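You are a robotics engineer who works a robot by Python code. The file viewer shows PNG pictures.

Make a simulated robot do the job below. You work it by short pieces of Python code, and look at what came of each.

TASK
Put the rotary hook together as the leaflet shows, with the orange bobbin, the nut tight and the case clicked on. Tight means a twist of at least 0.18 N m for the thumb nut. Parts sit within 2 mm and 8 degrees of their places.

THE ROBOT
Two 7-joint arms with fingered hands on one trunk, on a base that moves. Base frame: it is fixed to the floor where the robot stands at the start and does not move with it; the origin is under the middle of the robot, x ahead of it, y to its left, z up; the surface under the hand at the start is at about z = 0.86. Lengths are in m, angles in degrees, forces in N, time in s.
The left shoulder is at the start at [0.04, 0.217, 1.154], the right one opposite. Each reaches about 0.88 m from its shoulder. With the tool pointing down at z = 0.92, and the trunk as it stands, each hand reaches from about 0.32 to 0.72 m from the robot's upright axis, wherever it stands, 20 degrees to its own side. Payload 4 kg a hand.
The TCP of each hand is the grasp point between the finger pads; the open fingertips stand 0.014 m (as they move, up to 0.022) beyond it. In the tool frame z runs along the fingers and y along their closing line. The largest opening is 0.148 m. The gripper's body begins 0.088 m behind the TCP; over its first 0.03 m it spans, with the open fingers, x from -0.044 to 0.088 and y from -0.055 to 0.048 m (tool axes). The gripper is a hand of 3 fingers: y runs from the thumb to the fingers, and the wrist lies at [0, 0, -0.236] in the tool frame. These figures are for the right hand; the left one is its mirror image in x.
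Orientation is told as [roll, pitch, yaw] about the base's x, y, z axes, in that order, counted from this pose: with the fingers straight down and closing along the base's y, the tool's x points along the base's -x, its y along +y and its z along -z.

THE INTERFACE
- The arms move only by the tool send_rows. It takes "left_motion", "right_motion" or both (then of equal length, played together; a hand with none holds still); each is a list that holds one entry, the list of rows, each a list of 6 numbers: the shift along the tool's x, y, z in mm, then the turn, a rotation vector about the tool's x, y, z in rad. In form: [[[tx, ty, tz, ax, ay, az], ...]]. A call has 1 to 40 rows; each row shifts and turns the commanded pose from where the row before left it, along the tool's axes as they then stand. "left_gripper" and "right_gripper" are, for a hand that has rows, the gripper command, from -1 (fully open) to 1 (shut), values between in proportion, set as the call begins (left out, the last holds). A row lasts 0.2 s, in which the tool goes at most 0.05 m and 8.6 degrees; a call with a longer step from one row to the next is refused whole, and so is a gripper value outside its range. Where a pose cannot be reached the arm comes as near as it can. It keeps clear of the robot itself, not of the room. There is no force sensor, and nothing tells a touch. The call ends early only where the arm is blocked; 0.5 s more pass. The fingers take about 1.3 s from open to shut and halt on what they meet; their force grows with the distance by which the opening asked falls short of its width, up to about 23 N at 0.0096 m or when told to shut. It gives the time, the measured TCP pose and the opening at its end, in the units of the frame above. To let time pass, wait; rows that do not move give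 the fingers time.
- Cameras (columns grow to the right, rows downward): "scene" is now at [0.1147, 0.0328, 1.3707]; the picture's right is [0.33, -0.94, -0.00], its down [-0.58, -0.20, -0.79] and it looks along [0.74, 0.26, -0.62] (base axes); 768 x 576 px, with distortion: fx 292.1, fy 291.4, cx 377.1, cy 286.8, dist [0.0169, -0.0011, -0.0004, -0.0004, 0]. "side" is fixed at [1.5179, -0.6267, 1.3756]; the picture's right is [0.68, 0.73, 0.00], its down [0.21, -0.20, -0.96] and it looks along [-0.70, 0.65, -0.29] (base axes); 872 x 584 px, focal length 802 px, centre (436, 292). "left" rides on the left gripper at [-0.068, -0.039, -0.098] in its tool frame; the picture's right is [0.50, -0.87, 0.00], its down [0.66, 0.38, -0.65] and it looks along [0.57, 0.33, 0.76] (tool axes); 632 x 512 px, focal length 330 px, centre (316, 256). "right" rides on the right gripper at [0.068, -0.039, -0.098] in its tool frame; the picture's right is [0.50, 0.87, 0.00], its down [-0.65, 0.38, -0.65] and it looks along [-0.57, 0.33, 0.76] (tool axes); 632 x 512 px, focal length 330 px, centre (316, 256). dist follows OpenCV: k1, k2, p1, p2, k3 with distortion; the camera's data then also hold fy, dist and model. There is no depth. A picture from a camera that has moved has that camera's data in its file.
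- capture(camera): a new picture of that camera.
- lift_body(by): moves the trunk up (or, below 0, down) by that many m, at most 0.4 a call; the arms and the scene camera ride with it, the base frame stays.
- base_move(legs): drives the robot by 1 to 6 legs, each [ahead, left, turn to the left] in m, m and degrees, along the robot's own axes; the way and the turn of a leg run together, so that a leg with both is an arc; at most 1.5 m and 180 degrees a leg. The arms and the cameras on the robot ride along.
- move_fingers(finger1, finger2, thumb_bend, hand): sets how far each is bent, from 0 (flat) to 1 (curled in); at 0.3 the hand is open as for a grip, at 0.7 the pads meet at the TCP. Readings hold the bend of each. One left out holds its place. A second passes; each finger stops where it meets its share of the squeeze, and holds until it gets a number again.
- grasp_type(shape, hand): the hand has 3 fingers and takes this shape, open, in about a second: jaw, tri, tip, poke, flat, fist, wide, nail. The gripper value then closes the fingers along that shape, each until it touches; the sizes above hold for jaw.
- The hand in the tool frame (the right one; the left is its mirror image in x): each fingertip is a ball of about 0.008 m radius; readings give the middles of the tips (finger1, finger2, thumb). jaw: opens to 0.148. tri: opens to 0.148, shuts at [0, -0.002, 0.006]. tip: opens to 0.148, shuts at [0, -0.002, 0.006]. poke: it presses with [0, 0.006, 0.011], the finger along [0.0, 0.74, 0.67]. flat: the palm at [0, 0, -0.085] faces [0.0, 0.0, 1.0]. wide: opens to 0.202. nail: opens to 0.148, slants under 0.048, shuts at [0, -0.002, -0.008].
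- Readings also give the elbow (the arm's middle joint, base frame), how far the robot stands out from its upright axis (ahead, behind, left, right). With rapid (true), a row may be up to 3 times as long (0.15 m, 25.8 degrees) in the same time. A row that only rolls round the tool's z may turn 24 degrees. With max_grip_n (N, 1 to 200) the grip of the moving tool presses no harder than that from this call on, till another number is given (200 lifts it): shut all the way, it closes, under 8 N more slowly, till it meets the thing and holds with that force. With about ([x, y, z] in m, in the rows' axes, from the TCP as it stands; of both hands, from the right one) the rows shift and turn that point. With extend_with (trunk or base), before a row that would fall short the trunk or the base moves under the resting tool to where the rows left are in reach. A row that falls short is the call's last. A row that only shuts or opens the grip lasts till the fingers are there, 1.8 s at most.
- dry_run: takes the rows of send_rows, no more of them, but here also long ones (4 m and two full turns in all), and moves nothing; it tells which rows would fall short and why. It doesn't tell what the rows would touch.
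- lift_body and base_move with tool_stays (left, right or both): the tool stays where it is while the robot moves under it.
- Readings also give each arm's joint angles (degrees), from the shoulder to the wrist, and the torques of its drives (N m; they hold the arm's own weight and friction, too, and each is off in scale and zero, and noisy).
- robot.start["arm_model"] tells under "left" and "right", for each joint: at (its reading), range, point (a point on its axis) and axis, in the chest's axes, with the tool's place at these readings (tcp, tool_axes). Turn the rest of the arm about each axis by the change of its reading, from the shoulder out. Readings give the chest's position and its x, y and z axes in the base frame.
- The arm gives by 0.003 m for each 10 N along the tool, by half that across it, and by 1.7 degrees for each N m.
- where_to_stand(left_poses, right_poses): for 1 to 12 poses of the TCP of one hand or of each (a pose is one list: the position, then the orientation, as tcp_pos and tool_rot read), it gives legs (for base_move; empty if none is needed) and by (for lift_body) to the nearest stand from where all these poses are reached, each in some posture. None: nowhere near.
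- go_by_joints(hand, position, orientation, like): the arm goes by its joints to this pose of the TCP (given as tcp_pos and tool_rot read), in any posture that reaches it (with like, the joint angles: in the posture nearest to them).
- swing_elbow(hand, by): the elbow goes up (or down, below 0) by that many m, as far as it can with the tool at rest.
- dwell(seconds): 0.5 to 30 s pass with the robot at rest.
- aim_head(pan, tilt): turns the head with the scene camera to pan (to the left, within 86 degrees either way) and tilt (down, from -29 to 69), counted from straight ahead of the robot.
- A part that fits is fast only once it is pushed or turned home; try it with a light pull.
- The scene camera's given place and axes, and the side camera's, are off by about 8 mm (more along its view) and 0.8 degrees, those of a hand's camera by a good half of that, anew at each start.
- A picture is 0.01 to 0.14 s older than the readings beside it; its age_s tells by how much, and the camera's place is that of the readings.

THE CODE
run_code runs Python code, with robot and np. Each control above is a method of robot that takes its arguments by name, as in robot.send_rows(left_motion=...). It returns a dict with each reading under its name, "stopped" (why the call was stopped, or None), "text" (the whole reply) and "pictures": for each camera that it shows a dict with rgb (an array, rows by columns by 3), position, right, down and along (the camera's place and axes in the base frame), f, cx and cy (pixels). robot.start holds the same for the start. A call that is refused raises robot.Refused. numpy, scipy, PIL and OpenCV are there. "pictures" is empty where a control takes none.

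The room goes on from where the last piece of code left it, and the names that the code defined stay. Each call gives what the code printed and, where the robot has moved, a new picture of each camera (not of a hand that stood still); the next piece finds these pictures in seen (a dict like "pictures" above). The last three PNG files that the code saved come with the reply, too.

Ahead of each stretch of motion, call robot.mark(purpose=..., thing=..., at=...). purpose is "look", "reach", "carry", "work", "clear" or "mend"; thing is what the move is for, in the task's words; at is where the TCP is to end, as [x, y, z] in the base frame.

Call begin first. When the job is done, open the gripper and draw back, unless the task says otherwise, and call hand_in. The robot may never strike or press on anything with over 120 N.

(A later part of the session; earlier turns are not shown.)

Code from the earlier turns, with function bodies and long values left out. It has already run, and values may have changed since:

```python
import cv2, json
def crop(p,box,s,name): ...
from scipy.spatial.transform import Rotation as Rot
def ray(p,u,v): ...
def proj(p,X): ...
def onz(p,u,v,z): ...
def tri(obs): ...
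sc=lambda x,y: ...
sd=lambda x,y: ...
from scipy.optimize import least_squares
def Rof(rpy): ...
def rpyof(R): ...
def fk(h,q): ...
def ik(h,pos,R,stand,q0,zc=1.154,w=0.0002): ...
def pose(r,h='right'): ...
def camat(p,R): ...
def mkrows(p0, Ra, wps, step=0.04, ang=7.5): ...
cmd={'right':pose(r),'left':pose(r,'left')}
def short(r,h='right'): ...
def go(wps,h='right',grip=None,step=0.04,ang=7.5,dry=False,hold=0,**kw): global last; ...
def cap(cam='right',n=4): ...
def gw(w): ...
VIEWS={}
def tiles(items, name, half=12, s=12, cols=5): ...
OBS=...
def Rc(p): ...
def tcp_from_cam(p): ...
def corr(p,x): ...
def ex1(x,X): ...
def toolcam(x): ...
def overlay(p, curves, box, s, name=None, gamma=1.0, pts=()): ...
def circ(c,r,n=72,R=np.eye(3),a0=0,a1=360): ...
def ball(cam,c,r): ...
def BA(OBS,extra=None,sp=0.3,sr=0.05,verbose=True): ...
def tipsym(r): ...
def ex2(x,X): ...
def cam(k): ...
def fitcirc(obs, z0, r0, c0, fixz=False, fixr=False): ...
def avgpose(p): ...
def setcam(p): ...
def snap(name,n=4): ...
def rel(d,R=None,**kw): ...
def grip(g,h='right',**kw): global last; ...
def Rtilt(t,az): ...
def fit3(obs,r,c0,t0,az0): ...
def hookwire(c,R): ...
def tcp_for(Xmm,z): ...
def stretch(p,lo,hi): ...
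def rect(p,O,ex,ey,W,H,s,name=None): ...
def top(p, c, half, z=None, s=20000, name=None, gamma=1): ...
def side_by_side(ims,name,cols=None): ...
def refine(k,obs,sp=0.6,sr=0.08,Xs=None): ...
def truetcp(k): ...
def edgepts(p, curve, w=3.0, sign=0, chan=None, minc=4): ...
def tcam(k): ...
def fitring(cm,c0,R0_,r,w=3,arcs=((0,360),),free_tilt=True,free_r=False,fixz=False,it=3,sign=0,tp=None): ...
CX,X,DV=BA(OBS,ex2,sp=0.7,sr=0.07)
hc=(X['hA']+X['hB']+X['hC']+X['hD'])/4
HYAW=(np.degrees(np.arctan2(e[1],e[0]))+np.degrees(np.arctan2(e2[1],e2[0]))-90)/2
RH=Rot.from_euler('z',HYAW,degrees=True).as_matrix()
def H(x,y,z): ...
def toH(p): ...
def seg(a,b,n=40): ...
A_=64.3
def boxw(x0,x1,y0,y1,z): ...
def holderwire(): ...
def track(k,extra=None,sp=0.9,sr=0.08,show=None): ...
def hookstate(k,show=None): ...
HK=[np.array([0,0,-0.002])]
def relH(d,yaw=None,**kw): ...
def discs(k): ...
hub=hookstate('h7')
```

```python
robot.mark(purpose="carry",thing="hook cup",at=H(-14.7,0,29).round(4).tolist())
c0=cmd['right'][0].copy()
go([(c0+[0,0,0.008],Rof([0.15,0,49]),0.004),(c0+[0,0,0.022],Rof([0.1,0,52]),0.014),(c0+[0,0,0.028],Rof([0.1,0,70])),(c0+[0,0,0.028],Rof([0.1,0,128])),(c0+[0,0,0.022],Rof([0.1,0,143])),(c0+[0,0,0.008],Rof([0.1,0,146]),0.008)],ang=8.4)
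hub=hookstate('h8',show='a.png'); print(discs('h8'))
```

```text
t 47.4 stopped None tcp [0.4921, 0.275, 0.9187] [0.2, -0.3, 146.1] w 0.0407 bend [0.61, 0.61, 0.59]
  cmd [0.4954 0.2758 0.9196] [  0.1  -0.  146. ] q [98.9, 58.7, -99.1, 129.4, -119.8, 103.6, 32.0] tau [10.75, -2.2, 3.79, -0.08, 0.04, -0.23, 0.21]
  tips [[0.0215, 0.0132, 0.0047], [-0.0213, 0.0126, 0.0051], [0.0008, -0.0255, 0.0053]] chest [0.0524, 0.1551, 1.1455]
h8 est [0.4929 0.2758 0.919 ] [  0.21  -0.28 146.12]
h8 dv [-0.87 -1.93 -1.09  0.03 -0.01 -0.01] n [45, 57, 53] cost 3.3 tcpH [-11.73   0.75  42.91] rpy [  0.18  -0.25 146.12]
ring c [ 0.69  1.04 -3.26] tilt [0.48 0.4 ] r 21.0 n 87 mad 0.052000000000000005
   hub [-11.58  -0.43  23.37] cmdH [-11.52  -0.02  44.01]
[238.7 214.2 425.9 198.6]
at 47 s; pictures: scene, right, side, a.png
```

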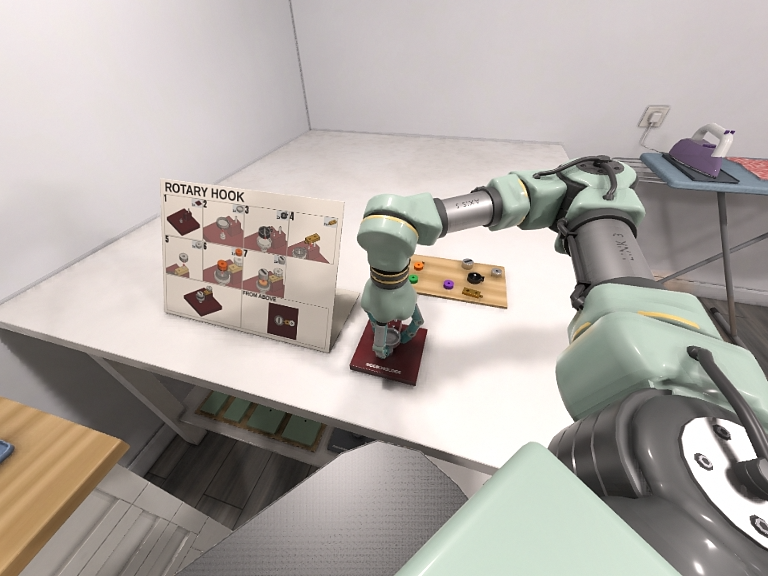

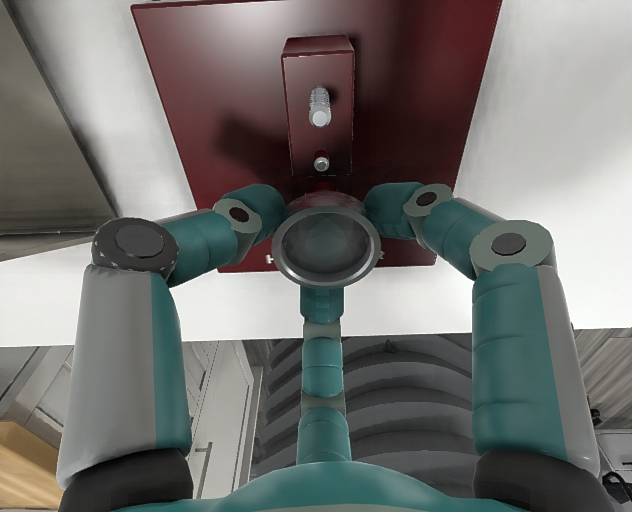

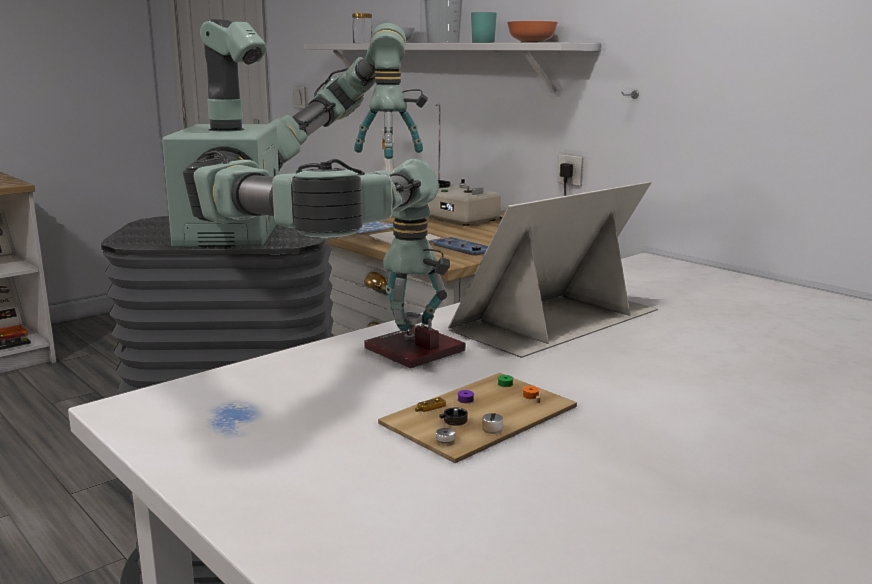

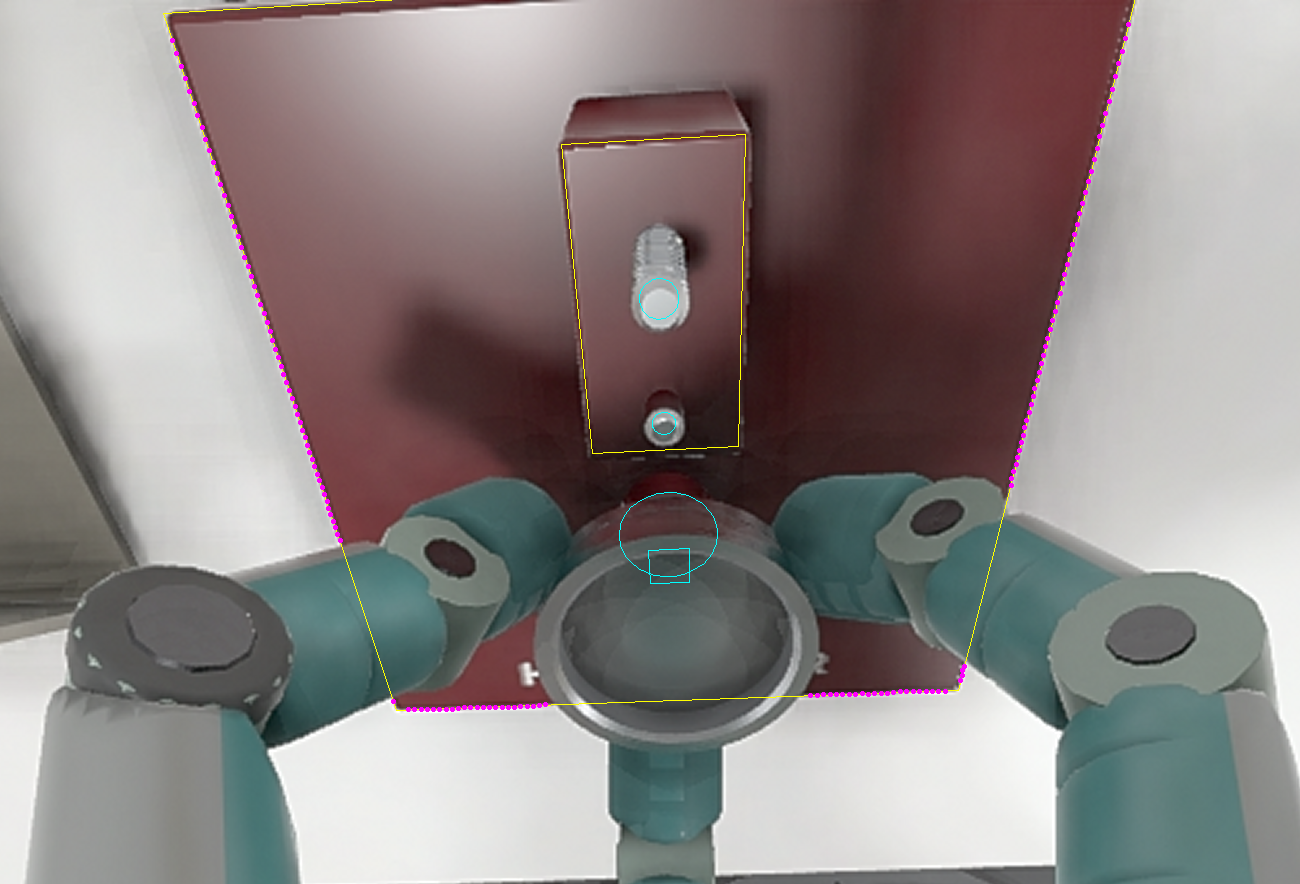

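```python
def pick(k,names):
    return {n:tuple(proj(cam(k),X[n])[0].round(1)) for n in names}
X['bFR']=H(14,-10.3,31.5);X['bFL']=H(14,10.3,31.5);X['bBR']=H(52,-10.3,31.5);X['bBL']=H(52,10.3,31.5)
NEW={'h8':pick('h8',['hB','hA','hD','pin','stud','bFR','bFL','bBR','bBL']),'h3':pick('h3',['hC','pin','stud','bBR','bBL']),'h6_2':pick('h6_2',['hB','hC','pin','bFL']),'h7':pick('h7',['hA','hB','hC','hD','bFL'])}
it=[(VIEWS[k],*uv,k+':'+n) for k,o in NEW.items() for n,uv in o.items()]
tiles(it,'a.png',half=10,s=12,cols=6)
```

```text
at 47 s; pictures: a.png
```

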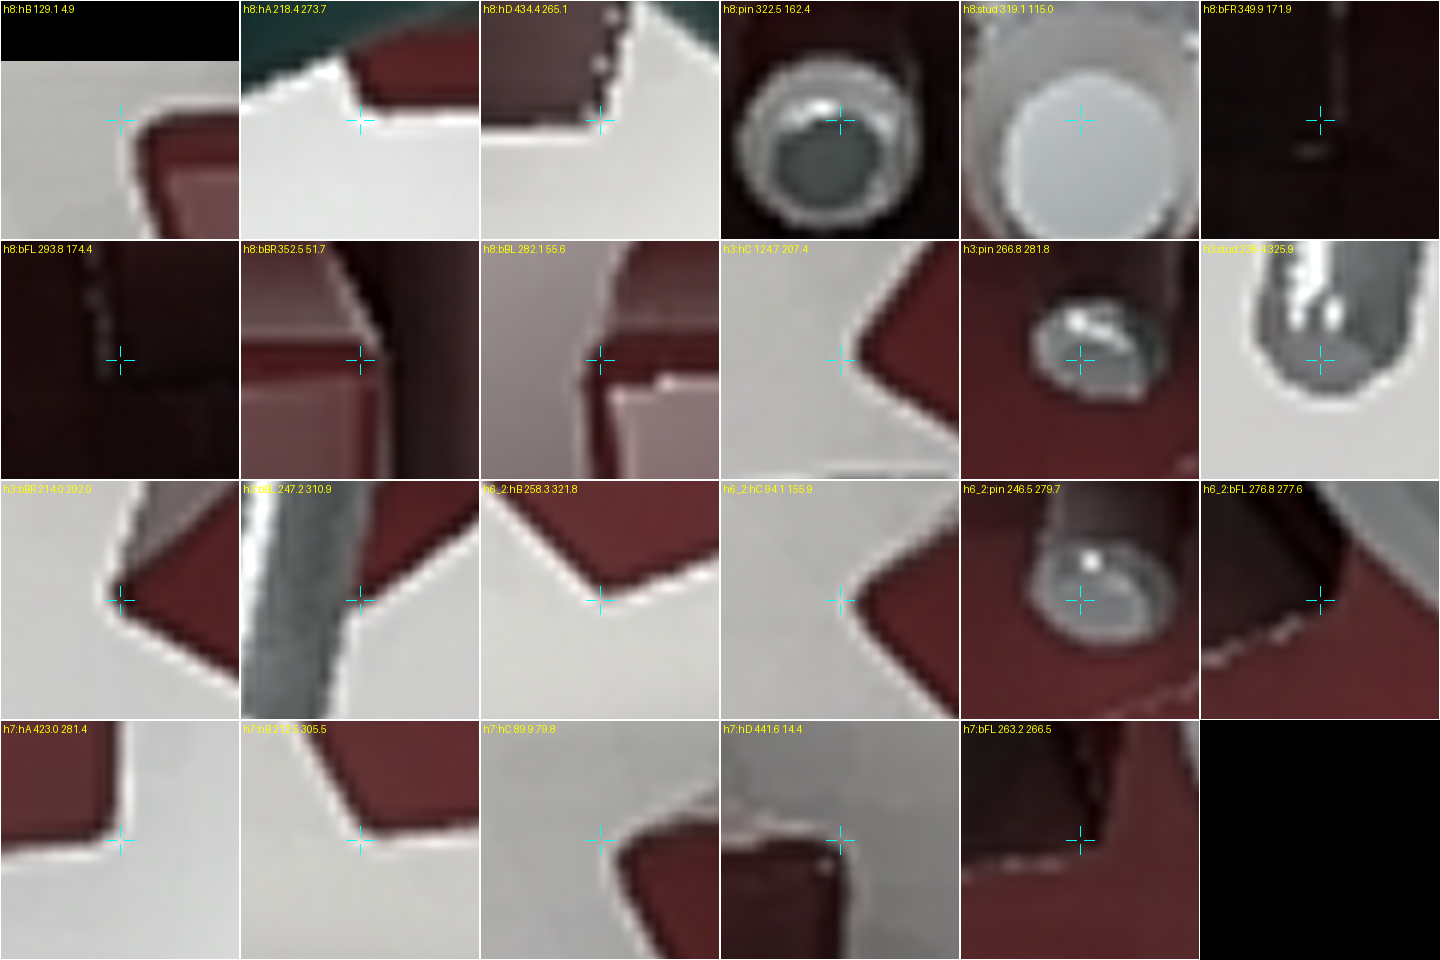

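```python
PT={'h8':{'pin':(321.3,165.9),'stud':(319.9,118.3)},'h3':{'pin':(268.2,282.5),'stud':(236.8,326.3)},'h6_2':{'pin':(248.4,280.8)},
'h1':{'pin':(328.8,195.3),'stud':(302.3,219.5),'shaft':(376.9,156)},'h2':{'shaft':(318.8,166.9),'stud':(248.4,258.6)}}
NS=[(-1,0),(0,1),(1,0),(0,-1)]
def plate_edges(k,c,w=3.5):
    v=VIEWS[k]; g=v['rgb'].astype(float); ch=toH(c['position']); obs=[]
    for n in NS:
        n=np.array(n,float); t=np.array([-n[1],n[0]])
        if ch[:2]@n>A_-1: continue
        cv_=proj(c,seg(H(*(n*A_+t*A_*.95),0),H(*(n*A_-t*A_*.95),0),70)); cv_=cv_[(cv_[:,0]>9)&(cv_[:,0]<623)&(cv_[:,1]>9)&(cv_[:,1]<503)]
        if len(cv_)<4: continue
        pts=edgepts(v,cv_,w,minc=40)
        if len(pts)==0: continue
        T=cv_[-1]-cv_[0]; N=np.array([T[1],-T[0]])/np.linalg.norm(T)
        if N@(cv_[0]-proj(c,hc)[0])<0: N=-N
        def col(q): return g[np.clip(q[:,1].astype(int),0,511),np.clip(q[:,0].astype(int),0,631)]
        ci,co=col(pts-3.5*N),col(pts+3.5*N)
        ok=(ci[:,0]>ci[:,1]*1.15+3)&(np.abs(co[:,0]-co[:,1])<0.07*co[:,1])&(co[:,1]>ci[:,1]+35)
        if ok.sum()>3: obs.append((n,pts[ok]))
    return obs
def edge_res(c,obs,hc_,RH_,A,ch):
    out=[]; Rm=np.stack([c['right'],c['down'],c['along']],1); o=RH_.T@(c['position']-hc_)*1000
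    for n,pts in obs:
        D=np.c_[(pts-[316,256])/330,np.ones(len(pts))]@Rm.T@RH_
        t=np.array([-n[1],n[0],0]); rs=[]
        for q in (np.r_[n*(A-ch),0],np.r_[n*A,-ch]):
            m=np.cross(t,q-o); m/=np.linalg.norm(m)
            if m[:2]@n<0: m=-m
            mc=Rm.T@RH_@m; rs.append(D@m*330/np.linalg.norm(mc[:2]))
        out.append(np.minimum(*rs)/(0.25*np.sqrt(max(1,len(pts)/3))))
    return out
HV=['h1','h2','h3','h4','h5']+['h6_%d'%i for i in range(6)]+['h7','h8']
EO={k:plate_edges(k,cam(k)) for k in HV}
TV={k:{n:uv for n,uv in OBS[k].items() if n in('tA','tB','tC','purple','orange','green','nut','peg','bpin')} for k in('t1','t2','t4','t6','h1','h2')}
def GBA():
    global CX,hc,RH,HYAW,PA,PCH,HP
    vs=sorted(set(HV)|set(TV)); tn=sorted({n for o in TV.values() for n in o})
    z0=np.r_[CX,hc*1000,HYAW,65,1,-14.7,19.3,21.5,38.9,41.4,52.5,np.zeros(6*len(vs)),np.concatenate([X[n]*1000 for n in tn])]
    def f(z):
        x=z[:6]; hc_=z[6:9]/1000; RH_=Rot.from_euler('z',z[9],degrees=True).as_matrix(); A,ch=z[10:12]
        hp={'shaft':[z[12],0,z[13]],'pin':[z[14],0,z[15]],'stud':[z[16],0,z[17]]}
        dv=z[18:18+6*len(vs)].reshape(-1,6); Xt=dict(zip(tn,z[18+6*len(vs):].reshape(-1,3)/1000))
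        tc=toolcam(x); a=proj(tc,tipsym(0.041)); b=proj(tc,tipsym(0.082))
        res=[x[:3]/3,x[3:]/0.4,[(ch-1)/0.4,((a[0,0]+a[2,0])/2-323)/1,(a[1,0]-321.3)/1,((b[0,0]+b[2,0])/2-323.6)/1,(b[1,0]-320.6)/1,(a[0,1]-189)/4,(a[1,1]-307.5)/3,(hc_[2]-0.8756)/0.002],
             np.array([Xt['tA'][2]-Xt['tB'][2],Xt['tC'][2]-Xt['tB'][2],Xt['orange'][2]-Xt['purple'][2],Xt['green'][2]-Xt['purple'][2]])/0.0002]
        for i,k in enumerate(vs):
            c=corr(VIEWS[k],x+dv[i]); res+=[dv[i,:3]/0.6,dv[i,3:]/0.06]
            if k in EO: res+=edge_res(c,EO[k],hc_,RH_,A,ch)
            for n,uv in PT.get(k,{}).items(): res.append((proj(c,hc_+RH_@np.array(hp[n])/1000)[0]-uv)/0.4)
            if k in TV: res.append((proj(c,np.array([Xt[n] for n in TV[k]]))-np.array(list(TV[k].values()))).ravel()/0.4)
        return np.concatenate(res)
    s=least_squares(f,z0,loss='soft_l1',max_nfev=25); z=s.x; sd_=np.sqrt(np.diag(np.linalg.inv(s.jac.T@s.jac)))
    print('cost',s.cost,'CX',z[:6],sd_[:6]); print('holder',z[6:18],sd_[6:18].round(2))
    CX=z[:6]; hc=z[6:9]/1000; HYAW=z[9]; RH=Rot.from_euler('z',HYAW,degrees=True).as_matrix(); PA,PCH=z[10:12]
    HP={'shaft':np.array([z[12],0,z[13]]),'pin':np.array([z[14],0,z[15]]),'stud':np.array([z[16],0,z[17]])}
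    for k,d in zip(vs,z[18:18+6*len(vs)].reshape(-1,6)): DV[k]=d; print(k,d.round(2))
    for n,q in zip(tn,z[18+6*len(vs):].reshape(-1,3)): X[n]=q/1000; print(n,q.round(1))
    for n in HP: X[n]=H(*HP[n])
GBA()
for k in ['h3','h4','h5','h6_2','h6_4','h7','h8']:
    t,R=truetcp(k); c,Rr,r_,pts=fitring(tcam(k),[0,0,-0.003],np.eye(3),0.021,w=4); print(k,'hub',toH(t+R@(c+Rr[:,2]*0.0228)).round(2))
```

```text
cost 60.50945538921374 CX [-3.1764 -2.3269 -5.1899  0.0745  0.176   0.0136] [0.2448 0.9366 1.2675 0.0563 0.0741 0.0754]
holder [506.2675 274.304  876.0146  -1.0458  64.6524   0.9799 -15.0514  18.4699  21.0014  38.7034  41.0634  52.1346] [0.3  0.38 1.42 0.1  0.31 0.4  0.23 0.68 0.19 0.48 0.26 0.53]
h1 [-0.46  0.14  0.28  0.01 -0.02 -0.01]
h2 [-0.48  0.24 -0.07 -0.02 -0.03 -0.  ]
h3 [-0.38  0.07 -0.19 -0.01 -0.   -0.  ]
h4 [ 0.35 -0.05  0.02  0.    0.02 -0.01]
h5 [ 0.12  0.11 -0.18 -0.01  0.01 -0.01]
h6_0 [ 0.63  0.29  0.17 -0.01  0.01  0.01]
h6_1 [ 0.23  0.25 -0.02 -0.02 -0.01  0.05]
h6_2 [ 0.4  -0.45  0.03  0.01  0.01  0.01]
h6_3 [-0.19 -0.59 -0.26  0.02 -0.01  0.01]
h6_4 [ 0.13  0.02  0.13 -0.    0.01 -0.02]
h6_5 [ 0.16  0.    0.79 -0.02  0.    0.01]
h7 [-0.03  0.37 -0.97 -0.01 -0.01 -0.  ]
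h8 [ 0.25 -0.38 -0.23  0.04  0.04 -0.  ]
t1 [-0.15 -0.91 -0.1   0.01 -0.04  0.07]
t2 [-0.12  0.17  0.32  0.    0.01 -0.02]
t4 [-0.04 -0.05 -0.2   0.01  0.01 -0.03]
t6 [ 0.28 -0.09  0.17  0.    0.01 -0.  ]
bpin [772.7 117.2 882.8]
green [731.4 268.9 876.5]
nut [808.2  62.6 879.1]
orange [788.5 264.2 876.5]
peg [811.4 253.9 873.8]
purple [731.5 178.7 876.5]
tA [691.5 298.8 864.5]
tB [851.5 299.1 864.5]
tC [851.7  38.7 864.5]
ring c [-1.74  0.72 -0.67] tilt [-9.64 -0.28] r 21.0 n 66 mad 0.17
h3 hub [-12.14   5.44  22.47]
ring c [ 1.96 -0.01 -2.11] tilt [ 1.24 -0.32] r 21.0 n 77 mad 0.041
h4 hub [-15.66  -0.4   18.01]
ring c [ 2.14  0.03 -3.26] tilt [ 0.96 -0.91] r 21.0 n 91 mad 0.049
h5 hub [-15.49  -0.5   17.93]
ring c [-0.22  0.7  -1.87] tilt [0.12 3.25] r 21.0 n 77 mad 0.13
h6_2 hub [-14.95   0.67  16.29]
ring c [ 2.34 -0.14 -3.32] tilt [-0.71 -0.75] r 21.0 n 89 mad 0.053000000000000005
h6_4 hub [-14.98  -0.89  17.32]
ring c [-0.14  1.02 -2.28] tilt [0.04 3.86] r 21.0 n 71 mad 0.10900000000000001
h7 hub [-14.97   0.58  15.73]
ring c [ 2.23  0.23 -3.2 ] tilt [0.49 0.31] r 21.0 n 88 mad 0.056999999999999995
h8 hub [-11.02  -0.4   23.26]
at 47 s; pictures: none, as the robot has not moved
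```

```python
A_=PA-0.5
def holderwire():
    sx=HP['shaft'][0]
    return [(boxw(-A_,A_,-A_,A_,-0.5),'yellow'),(boxw(13,52,-10.8,10.8,31),'yellow'),(boxw(sx-3.5,sx+3.5,-3.5,3.5,17.5),'cyan'),(circ(H(sx,0,8.2),0.009),'cyan'),(circ(H(*HP['pin']),0.0015),'cyan'),(circ(H(*HP['stud']),0.002),'cyan')]
def track(k,extra=None,sp=0.7,sr=0.07,show=None):
    d=np.zeros(6); v=VIEWS[k]
    for w in (7,2.5):
        obs=plate_edges(k,corr(v,CX+d),w)
        def f(d):
            c=corr(v,CX+d); out=[d[:3]/sp,d[3:]/sr]+edge_res(c,obs,hc,RH,PA,PCH)
            for Xp,uv in (extra or []): out.append((proj(c,Xp)[0]-uv)/0.4)
            return np.concatenate(out)
        s=least_squares(f,d,loss='soft_l1'); d=s.x
    DV[k]=d; EO[k]=obs; t,R=truetcp(k)
    print(k,'dv',d.round(2),'n',[len(o[1]) for o in obs],'cost %.1f'%s.cost,'tcpH',toH(t).round(2),'rpy',rpyof(R).round(2))
    if show: overlay(cam(k),holderwire(),(66,0,566,340),2.6,show,0.7,np.concatenate([o[1] for o in obs]) if obs else ())
    return t,R
HK=[np.array([0.0016,0.0006,-0.0023])]
def hookstate(k,show=None,new=True):
    if new: snap(k,3)
    t,R=track(k,show=show)
    c,Rr,r_,pts=fitring(tcam(k),HK[0],np.eye(3),0.0212,w=3); HK[0]=c
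    hub=toH(t+R@(c+Rr[:,2]*0.0222)); print('   hub',hub.round(2),'cmdH',toH(cmd['right'][0]).round(2)); return hub
for k in('h5','h6_2','h6_3','h6_4','h6_5','h7','h8'): hub=hookstate(k,new=False)
SX=np.array([HP['shaft'][0],0])
relH([*(SX-hub[:2]),-2.5],step=0.003)
hub=hookstate('h9')
```

```text
h5 dv [ 0.12  0.12 -0.2  -0.01  0.01 -0.01] n [34, 21, 65] cost 4.4 tcpH [-13.8    0.26  37.47] rpy [ 0.15  0.15 13.86]
ring c [ 1.49  0.45 -2.33] tilt [ 0.96 -0.91] r 21.2 n 91 mad 0.05
   hub [-14.98   0.09  17.61] cmdH [-10.89   1.3   43.62]
h6_2 dv [ 0.41 -0.46  0.05  0.01  0.01 -0.  ] n [25, 48, 36] cost 2.7 tcpH [-13.55   0.77  37.16] rpy [ 0.06  0.4  31.73]
ring c [ 1.88 -0.05 -2.54] tilt [-0.05 -0.63] r 21.2 n 90 mad 0.04000000000000001
   hub [-15.04  -0.2   17.52] cmdH [-10.89   1.3   43.62]
h6_3 dv [-0.18 -0.58 -0.31  0.02 -0.02  0.02] n [30, 50, 40] cost 2.1 tcpH [-12.9    0.75  37.1 ] rpy [-0.    0.45 37.8 ]
ring c [ 1.69  0.25 -2.44] tilt [-1.16 -0.46] r 21.2 n 89 mad 0.054000000000000006
   hub [-14.64   0.25  17.35] cmdH [-10.89   1.3   43.62]
h6_4 dv [ 0.15  0.02  0.16 -0.01  0.01 -0.02] n [36, 51, 43] cost 2.0 tcpH [-13.34   0.44  36.78] rpy [ 0.31  0.15 44.  ]
ring c [ 1.69  0.28 -2.39] tilt [-0.71 -0.76] r 21.2 n 89 mad 0.05500000000000001
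   hub [-14.83  -0.12  16.97] cmdH [-10.89   1.3   43.62]
h6_5 dv [ 0.17  0.02  0.78 -0.02  0.    0.01] n [47, 52, 47] cost 2.3 tcpH [-13.39   1.1   37.1 ] rpy [ 0.28  0.36 49.9 ]
ring c [ 1.67  0.28 -2.31] tilt [-0.62 -0.68] r 21.2 n 88 mad 0.044000000000000004
   hub [-14.83   0.3   17.22] cmdH [-10.89   1.3   43.62]
h7 dv [-0.02  0.38 -0.98 -0.01 -0.01 -0.  ] n [46, 53, 47] cost 2.6 tcpH [-13.15   1.07  36.19] rpy [ 0.27  0.38 49.9 ]
ring c [ 1.8   0.23 -2.68] tilt [-1.09 -0.42] r 21.2 n 88 mad 0.047
   hub [-14.85   0.16  16.69] cmdH [-10.89   1.3   43.62]
h8 dv [ 0.31 -0.44 -0.24  0.03  0.02 -0.02] n [37, 47, 43] cost 2.0 tcpH [-12.85   0.89  42.85] rpy [  0.2   -0.25 146.14]
ring c [ 1.57  0.66 -2.26] tilt [0.48 0.3 ] r 21.2 n 87 mad 0.054000000000000006
   hub [-11.79  -0.43  22.91] cmdH [-10.89   1.3   43.62]
t 48.2 stopped None tcp [0.4909, 0.2763, 0.9156] [0.1, -0.1, 145.9] w 0.0403 bend [0.61, 0.61, 0.59]
  cmd [0.4922 0.2763 0.9171] [  0.1   0.  146. ] q [98.4, 58.2, -99.1, 129.7, -120.1, 103.4, 33.0] tau [10.86, -3.38, 3.76, -0.14, 0.03, -0.26, 0.21]
  tips [[0.0215, 0.0132, 0.0047], [-0.0213, 0.0126, 0.0051], [0.0008, -0.0255, 0.0053]] chest [0.0523, 0.1553, 1.1455]
h9 est [0.4915 0.2769 0.9158] [  0.15  -0.16 146.  ]
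h9 dv [ 0.13  0.67  0.2  -0.03  0.02 -0.02] n [37, 47, 43] cost 2.1 tcpH [-15.55   2.19  40.16] rpy [  0.16  -0.18 146.02]
ring c [ 1.54  0.67 -2.22] tilt [0.42 0.18] r 21.2 n 89 mad 0.063
   hub [-14.56   0.88  20.18] cmdH [-14.15   1.73  41.12]
at 48 s; pictures: scene, side
```

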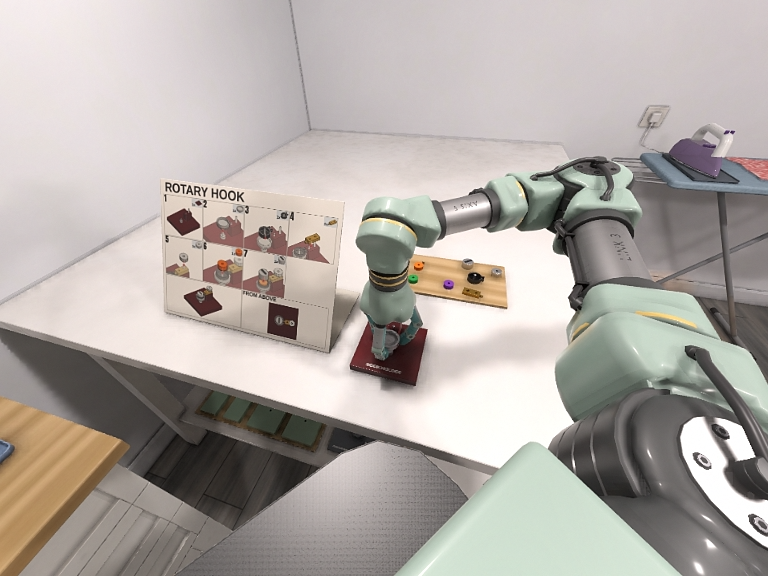

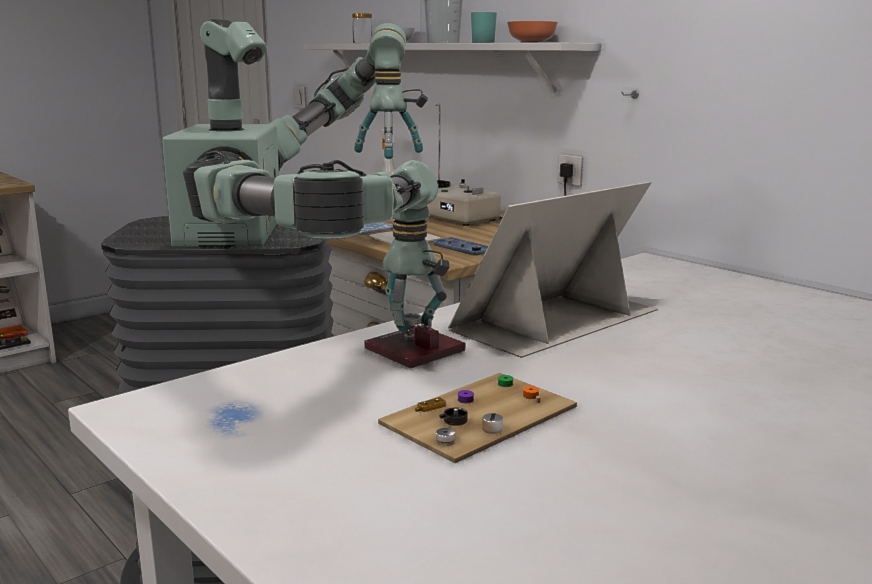

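```python
c0=cmd['right'][0]; Rk=cmd['right'][1]
go([(c0+RH@np.array([-0.4,-0.8,-1.5])/1000,Rk),(c0+RH@np.array([-0.4,-0.8,-5.5])/1000,Rk)],step=0.002)
hub=hookstate('h10')
```

```text
t 49.0 stopped None tcp [0.4904, 0.2752, 0.9108] [0.1, -0.2, 146.0] w 0.0407 bend [0.61, 0.61, 0.59]
  cmd [0.4917 0.2755 0.9116] [  0.1  -0.  146. ] q [97.8, 58.5, -99.3, 129.9, -120.7, 102.8, 33.2] tau [10.43, -2.43, 3.4, -0.28, -0.02, -0.17, 0.2]
  tips [[0.0215, 0.0132, 0.0047], [-0.0213, 0.0126, 0.0051], [0.0008, -0.0255, 0.0053]] chest [0.0523, 0.1552, 1.1455]
h10 est [0.4911 0.2753 0.9115] [  0.12  -0.21 146.01]
h10 dv [-0.22  0.37  0.18 -0.02  0.02 -0.03] n [40, 48, 43] cost 1.9 tcpH [-15.57   0.91  35.6 ] rpy [  0.12  -0.23 146.05]
ring c [ 1.57  0.66 -2.29] tilt [0.44 0.12] r 21.2 n 90 mad 0.06
   hub [-14.57  -0.38  15.69] cmdH [-14.55   0.93  35.62]
at 49 s; pictures: scene, right, side
```

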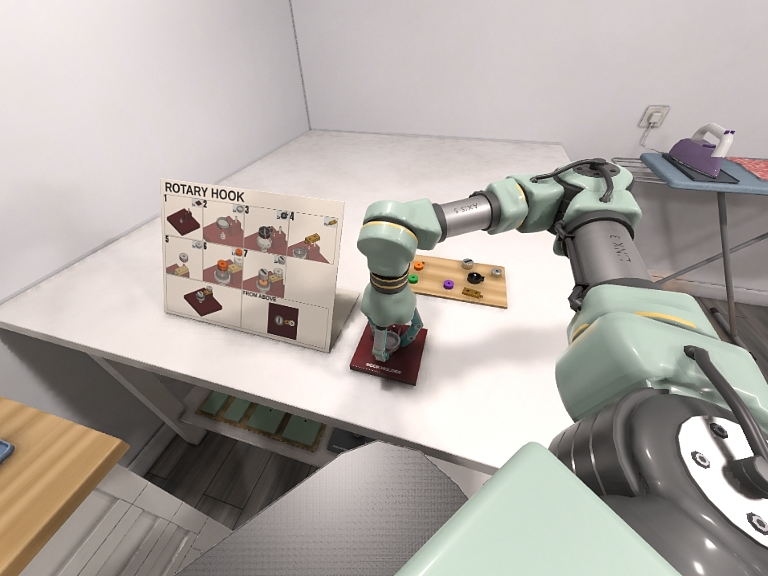

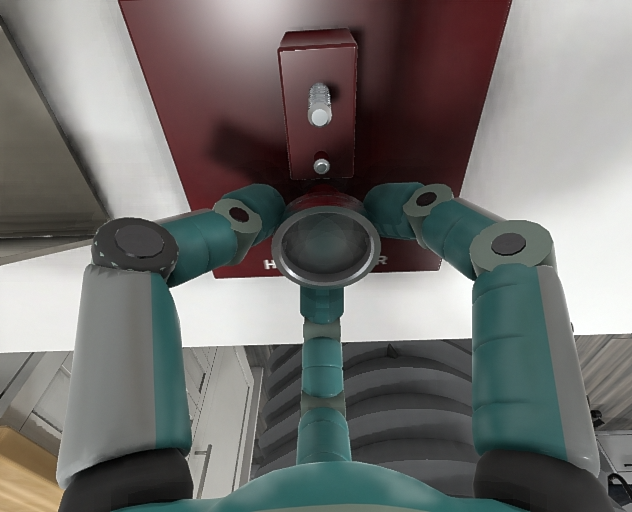

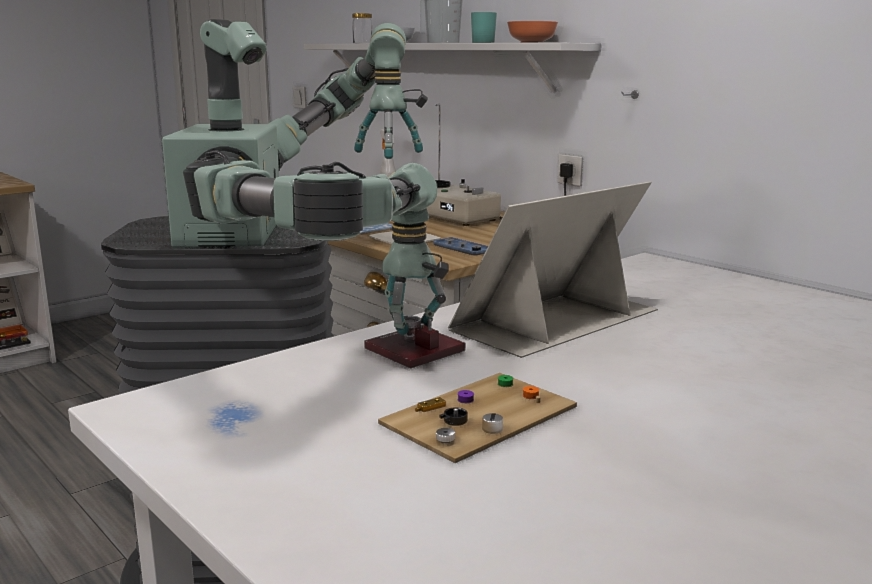

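```python
relH([-0.3,0.3,-8.5],step=0.003)
hub=hookstate('h11')
crop(cap('side'),(370,285,460,365),10,'b.png')
```

```text
t 49.9 stopped None tcp [0.4909, 0.2754, 0.9028] [0.1, -0.2, 146.0] w 0.0407 bend [0.61, 0.61, 0.59]
  cmd [0.4914 0.2758 0.9031] [  0.1   0.  146. ] q [96.6, 58.4, -99.6, 129.9, -121.6, 102.0, 33.8] tau [10.35, -2.42, 3.39, -0.22, 0.03, -0.2, 0.19]
  tips [[0.0215, 0.0132, 0.0047], [-0.0213, 0.0126, 0.0051], [0.0008, -0.0255, 0.0053]] chest [0.0523, 0.1552, 1.1455]
h11 est [0.4899 0.2756 0.9034] [  0.17  -0.2  146.03]
h11 dv [-0.04 -0.37  0.1   0.01  0.01 -0.02] n [49, 49, 39] cost 1.6 tcpH [-16.16   1.02  27.01] rpy [  0.17  -0.19 146.05]
ring c [ 1.63  0.55 -2.91] tilt [0.31 0.28] r 21.2 n 87 mad 0.059
   hub [-15.02  -0.3    7.72] cmdH [-14.85   1.23  27.12]
at 50 s; pictures: scene, right, side, b.png
```

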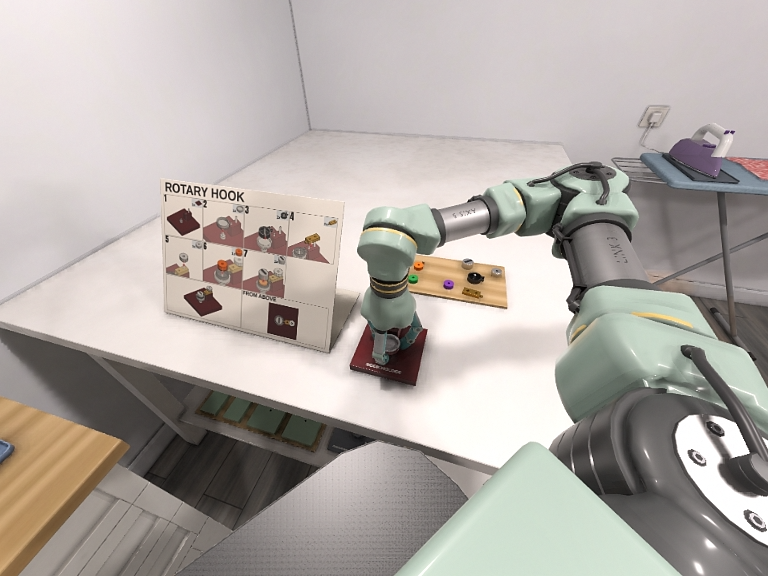

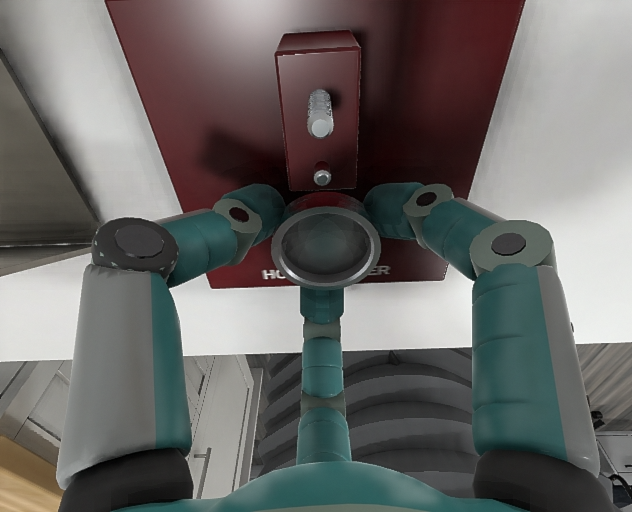

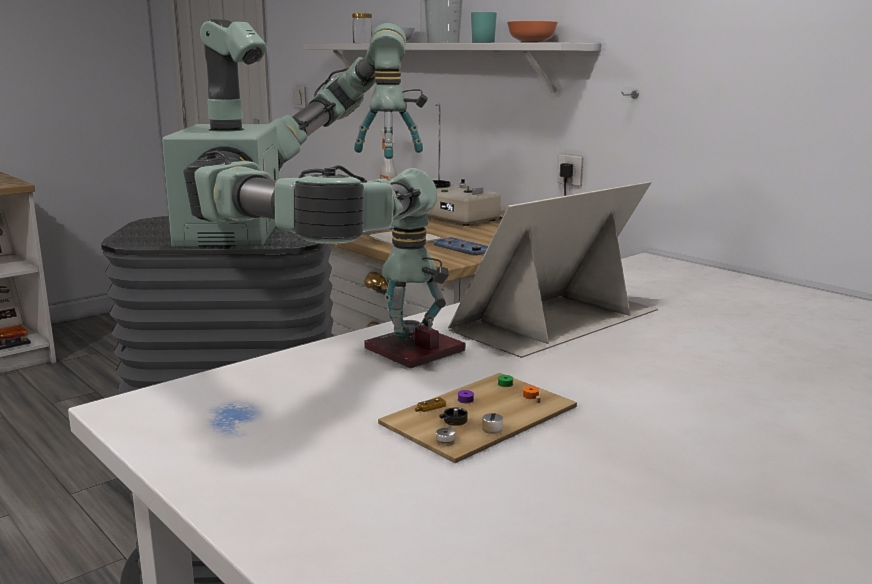

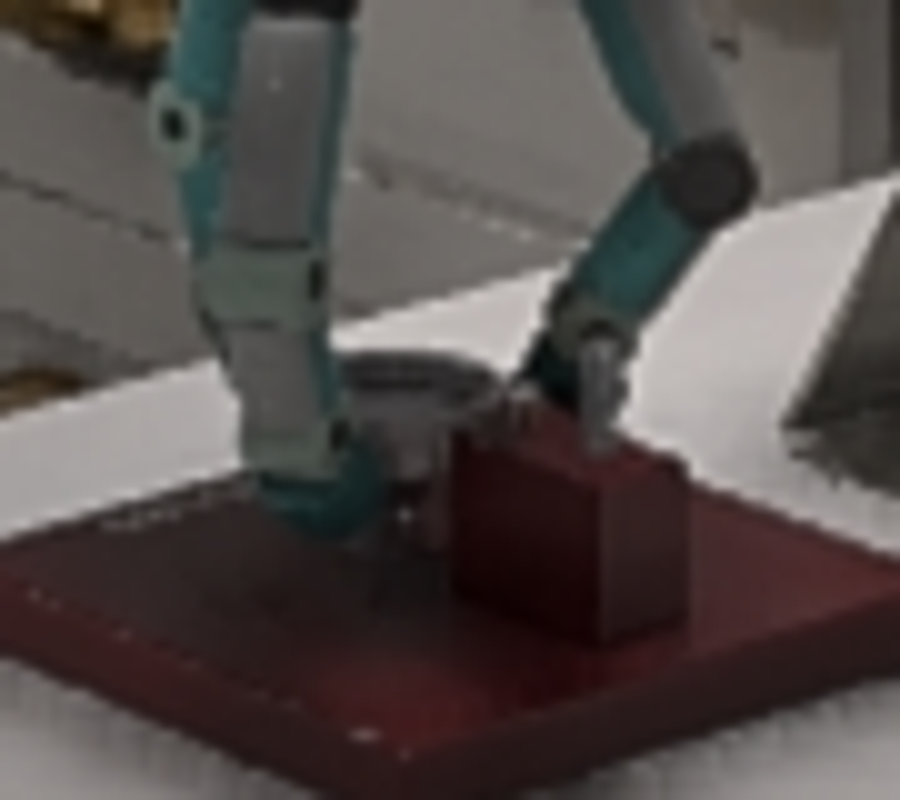

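```python
refine('t7',{'tB':(402.5,350.5),'purple':(355.8,72),'orange':(435,286.7),'green':(548,201.7)})
refine('t3',{'tB':(392.5,347.8),'purple':(334.5,72.5),'orange':(420,283.7),'green':(527.5,199.7)})
bc=X['bpin']
side_by_side([top(cam(k),bc,0.03,z,s=9000,gamma=0.45) for z in(0.8765,0.8795) for k in('t1','t7','t4')],'a.png',3)
def sidecal():
    L={n:OBS['s0'][n] for n in('orange','green','purple','nut','stud','pin','tA','tB','tC','peg','bpin')}
    s=least_squares(lambda x:np.r_[(proj(corr(VIEWS['s0'],x),np.array([X[n] for n in L]))-np.array(list(L.values()))).ravel()/0.25,x[:3]/10,x[3:]/0.8],DV['s0']); DV['s0']=s.x; print(s.x,(s.fun[:-6]*.25).round(1))
sidecal()
overlay(cam('s0'),[(circ([*bc[:2],z],0.017),'yellow') for z in(0.8645,0.8785)],(435,398,475,430),28,'b.png',0.6);
```

```text
t7 dv [-0.48 -0.15  0.32  0.   -0.04  0.01] res px [-0.1  0.1 -0.  -0.1  0.3 -0.2 -0.2  0.1]
t3 dv [ 0.33 -0.41  0.25  0.04 -0.01  0.01] res px [-0.7 -0.2 -0.   0.   0.6 -0.1 -0.   0.1]
[ 4.0202  3.1084 -6.4715  0.2452  0.1812 -0.2661] [-0.1 -0.1 -0.  -0.  -0.1 -0.1  0.  -0.1  0.1  0.1  0.1 -0.  -0.4  0.3  0.2 -0.  -0.1  0.5  0.  -0.1  0.3 -0.3]
at 50 s; pictures: a.png, b.png
```

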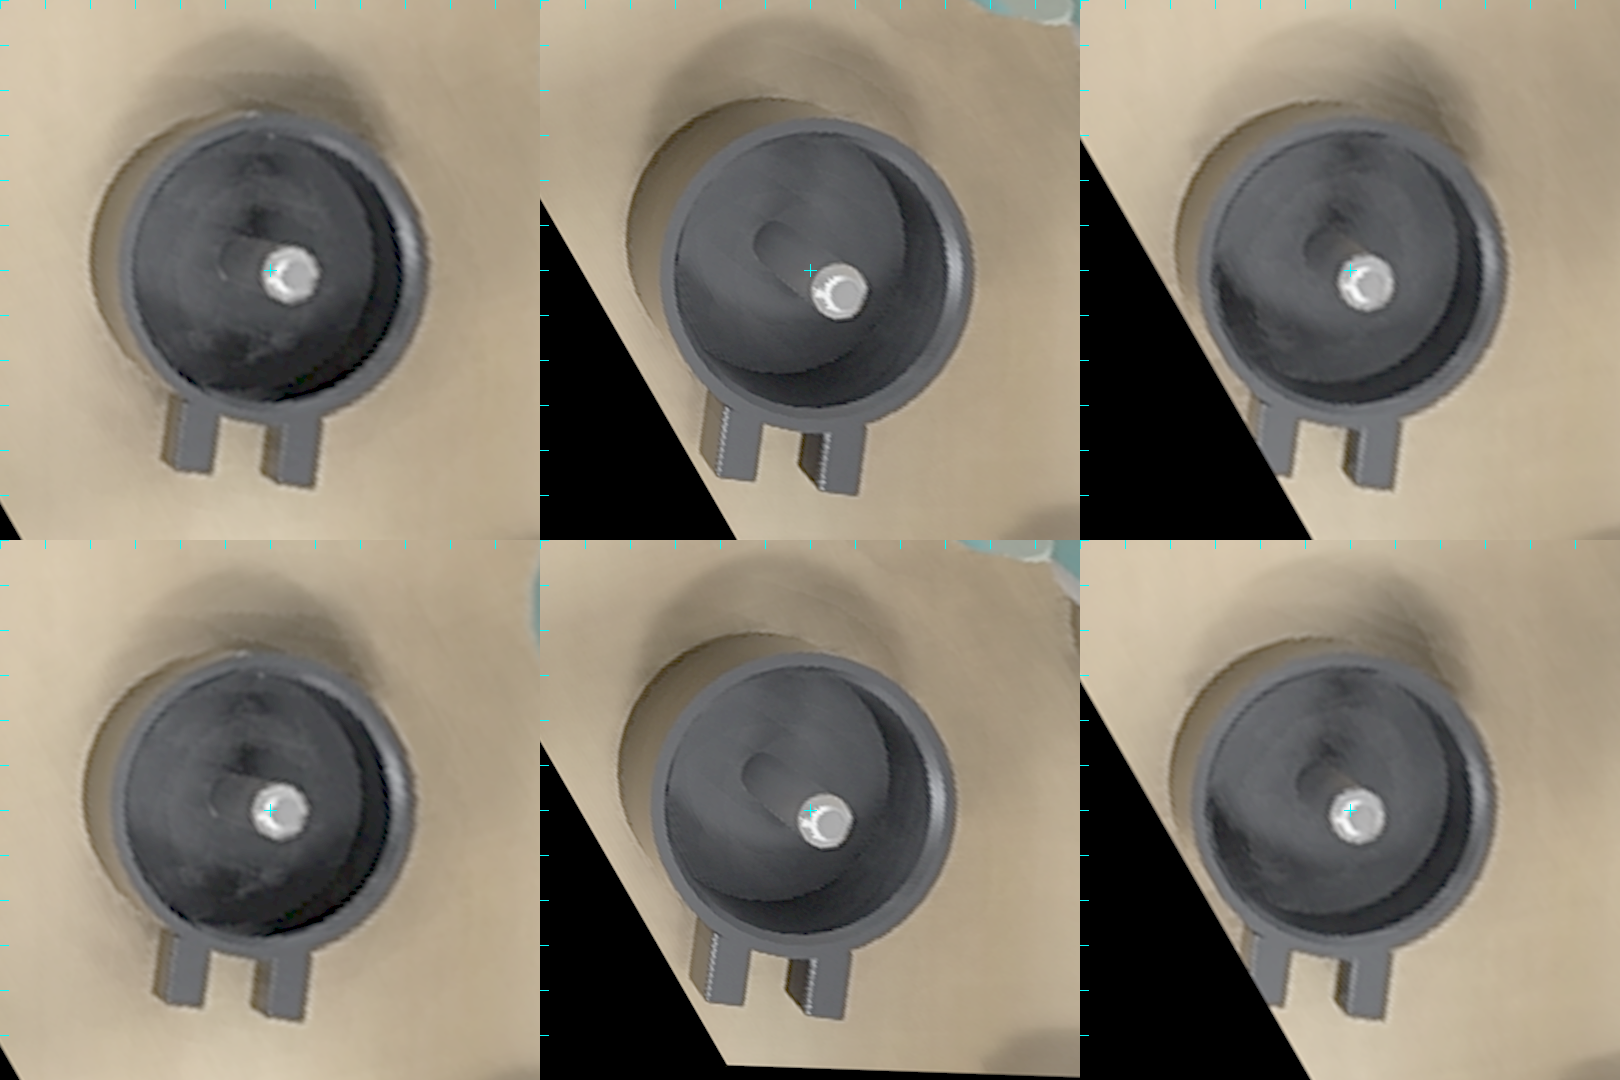

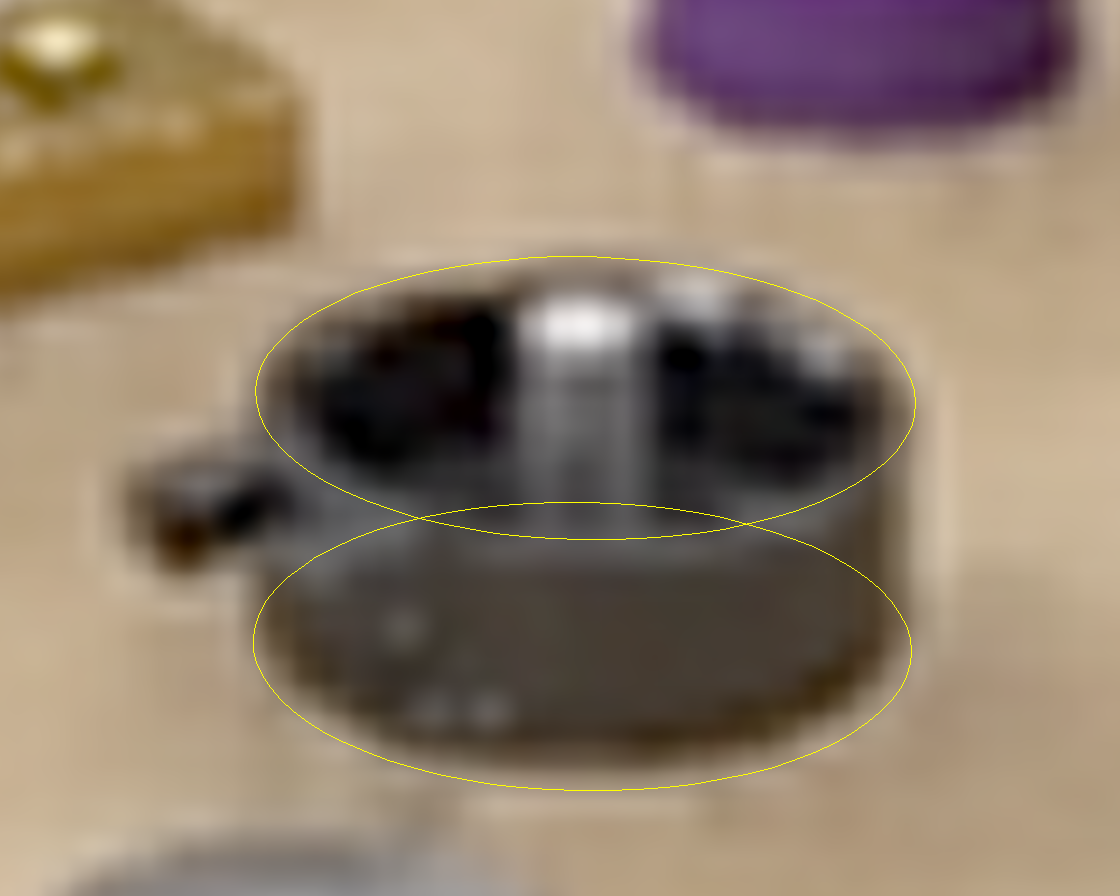

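```python
robot.mark(purpose="clear",thing="hook cup",at=(cmd['right'][0]+[0,0,0.05]).round(4).tolist())
c0=cmd['right'][0].copy(); Rk=cmd['right'][1]
go([(c0,Rk),(c0,Rk),(c0+[0,0,0.02],Rk,0.01),(c0+[0,0,0.055],Rof([0,0,143]),0.02)],grip=gw(0.056))
hub=None
p=snap('h12',3); track('h12')
c,Rr,r_,pts=fitring(cam('h12'),H(SX[0],0,29.9),np.eye(3),0.0212); print(toH(c))
crop(p,(200,60,440,260),4,'a.png')
robot.mark(purpose="reach",thing="basket",at=[0.7727,0.1172,0.881])
go([([0.54,0.255,0.975],Rof([0,0,128])),([0.73,0.14,0.965],Rof([0,0,66])),([0.768,0.112,0.94],Rof([0,0,56.5]),0.025)],ang=8.4)
p=snap('t11',4)
```

```text
t 52.5 stopped None tcp [0.4884, 0.2758, 0.9565] [0.3, -0.1, 143.1] w 0.0555 bend [0.55, 0.55, 0.55]
  cmd [0.4914 0.2758 0.9581] [ -0.   0. 143.] q [104.1, 58.1, -97.5, 129.3, -115.8, 107.6, 33.5] tau [11.44, -4.2, 3.46, -1.48, 0.24, -0.21, 0.22]
  tips [[0.0302, 0.0185, 0.0057], [-0.031, 0.0185, 0.0064], [-0.0004, -0.0363, 0.0057]] chest [0.0514, 0.1544, 1.1463]
h12 est [0.4889 0.2761 0.9576] [  0.28  -0.13 143.09]
h12 dv [-0.48 -0.19 -0.47  0.02 -0.01 -0.02] n [58, 45, 44] cost 2.1 tcpH [-16.91   1.92  81.83] rpy [  0.25  -0.13 143.09]
ring c [491.23 274.36 906.02] tilt [0.07 0.31] r 21.2 n 84 mad 0.08100000000000002
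[-15.0393  -0.2207  30.0062]
t 56.2 stopped None tcp [0.7657, 0.1129, 0.9386] [-0.1, 0.1, 56.5] w 0.0555 bend [0.55, 0.55, 0.55]
  cmd [0.768 0.112 0.94 ] [-0.   0.  56.5] q [98.5, 77.9, -97.1, 82.7, -124.7, 111.4, 52.2] tau [8.99, -3.49, 4.28, -0.06, 0.07, -0.07, 0.16]
  tips [[0.0302, 0.0185, 0.0057], [-0.031, 0.0185, 0.0064], [-0.0004, -0.0363, 0.0057]] chest [0.0538, 0.1537, 1.156]
t11 est [0.766  0.1125 0.939 ] [-0.04  0.06 56.51]
at 56 s; pictures: scene, right, side, a.png
```

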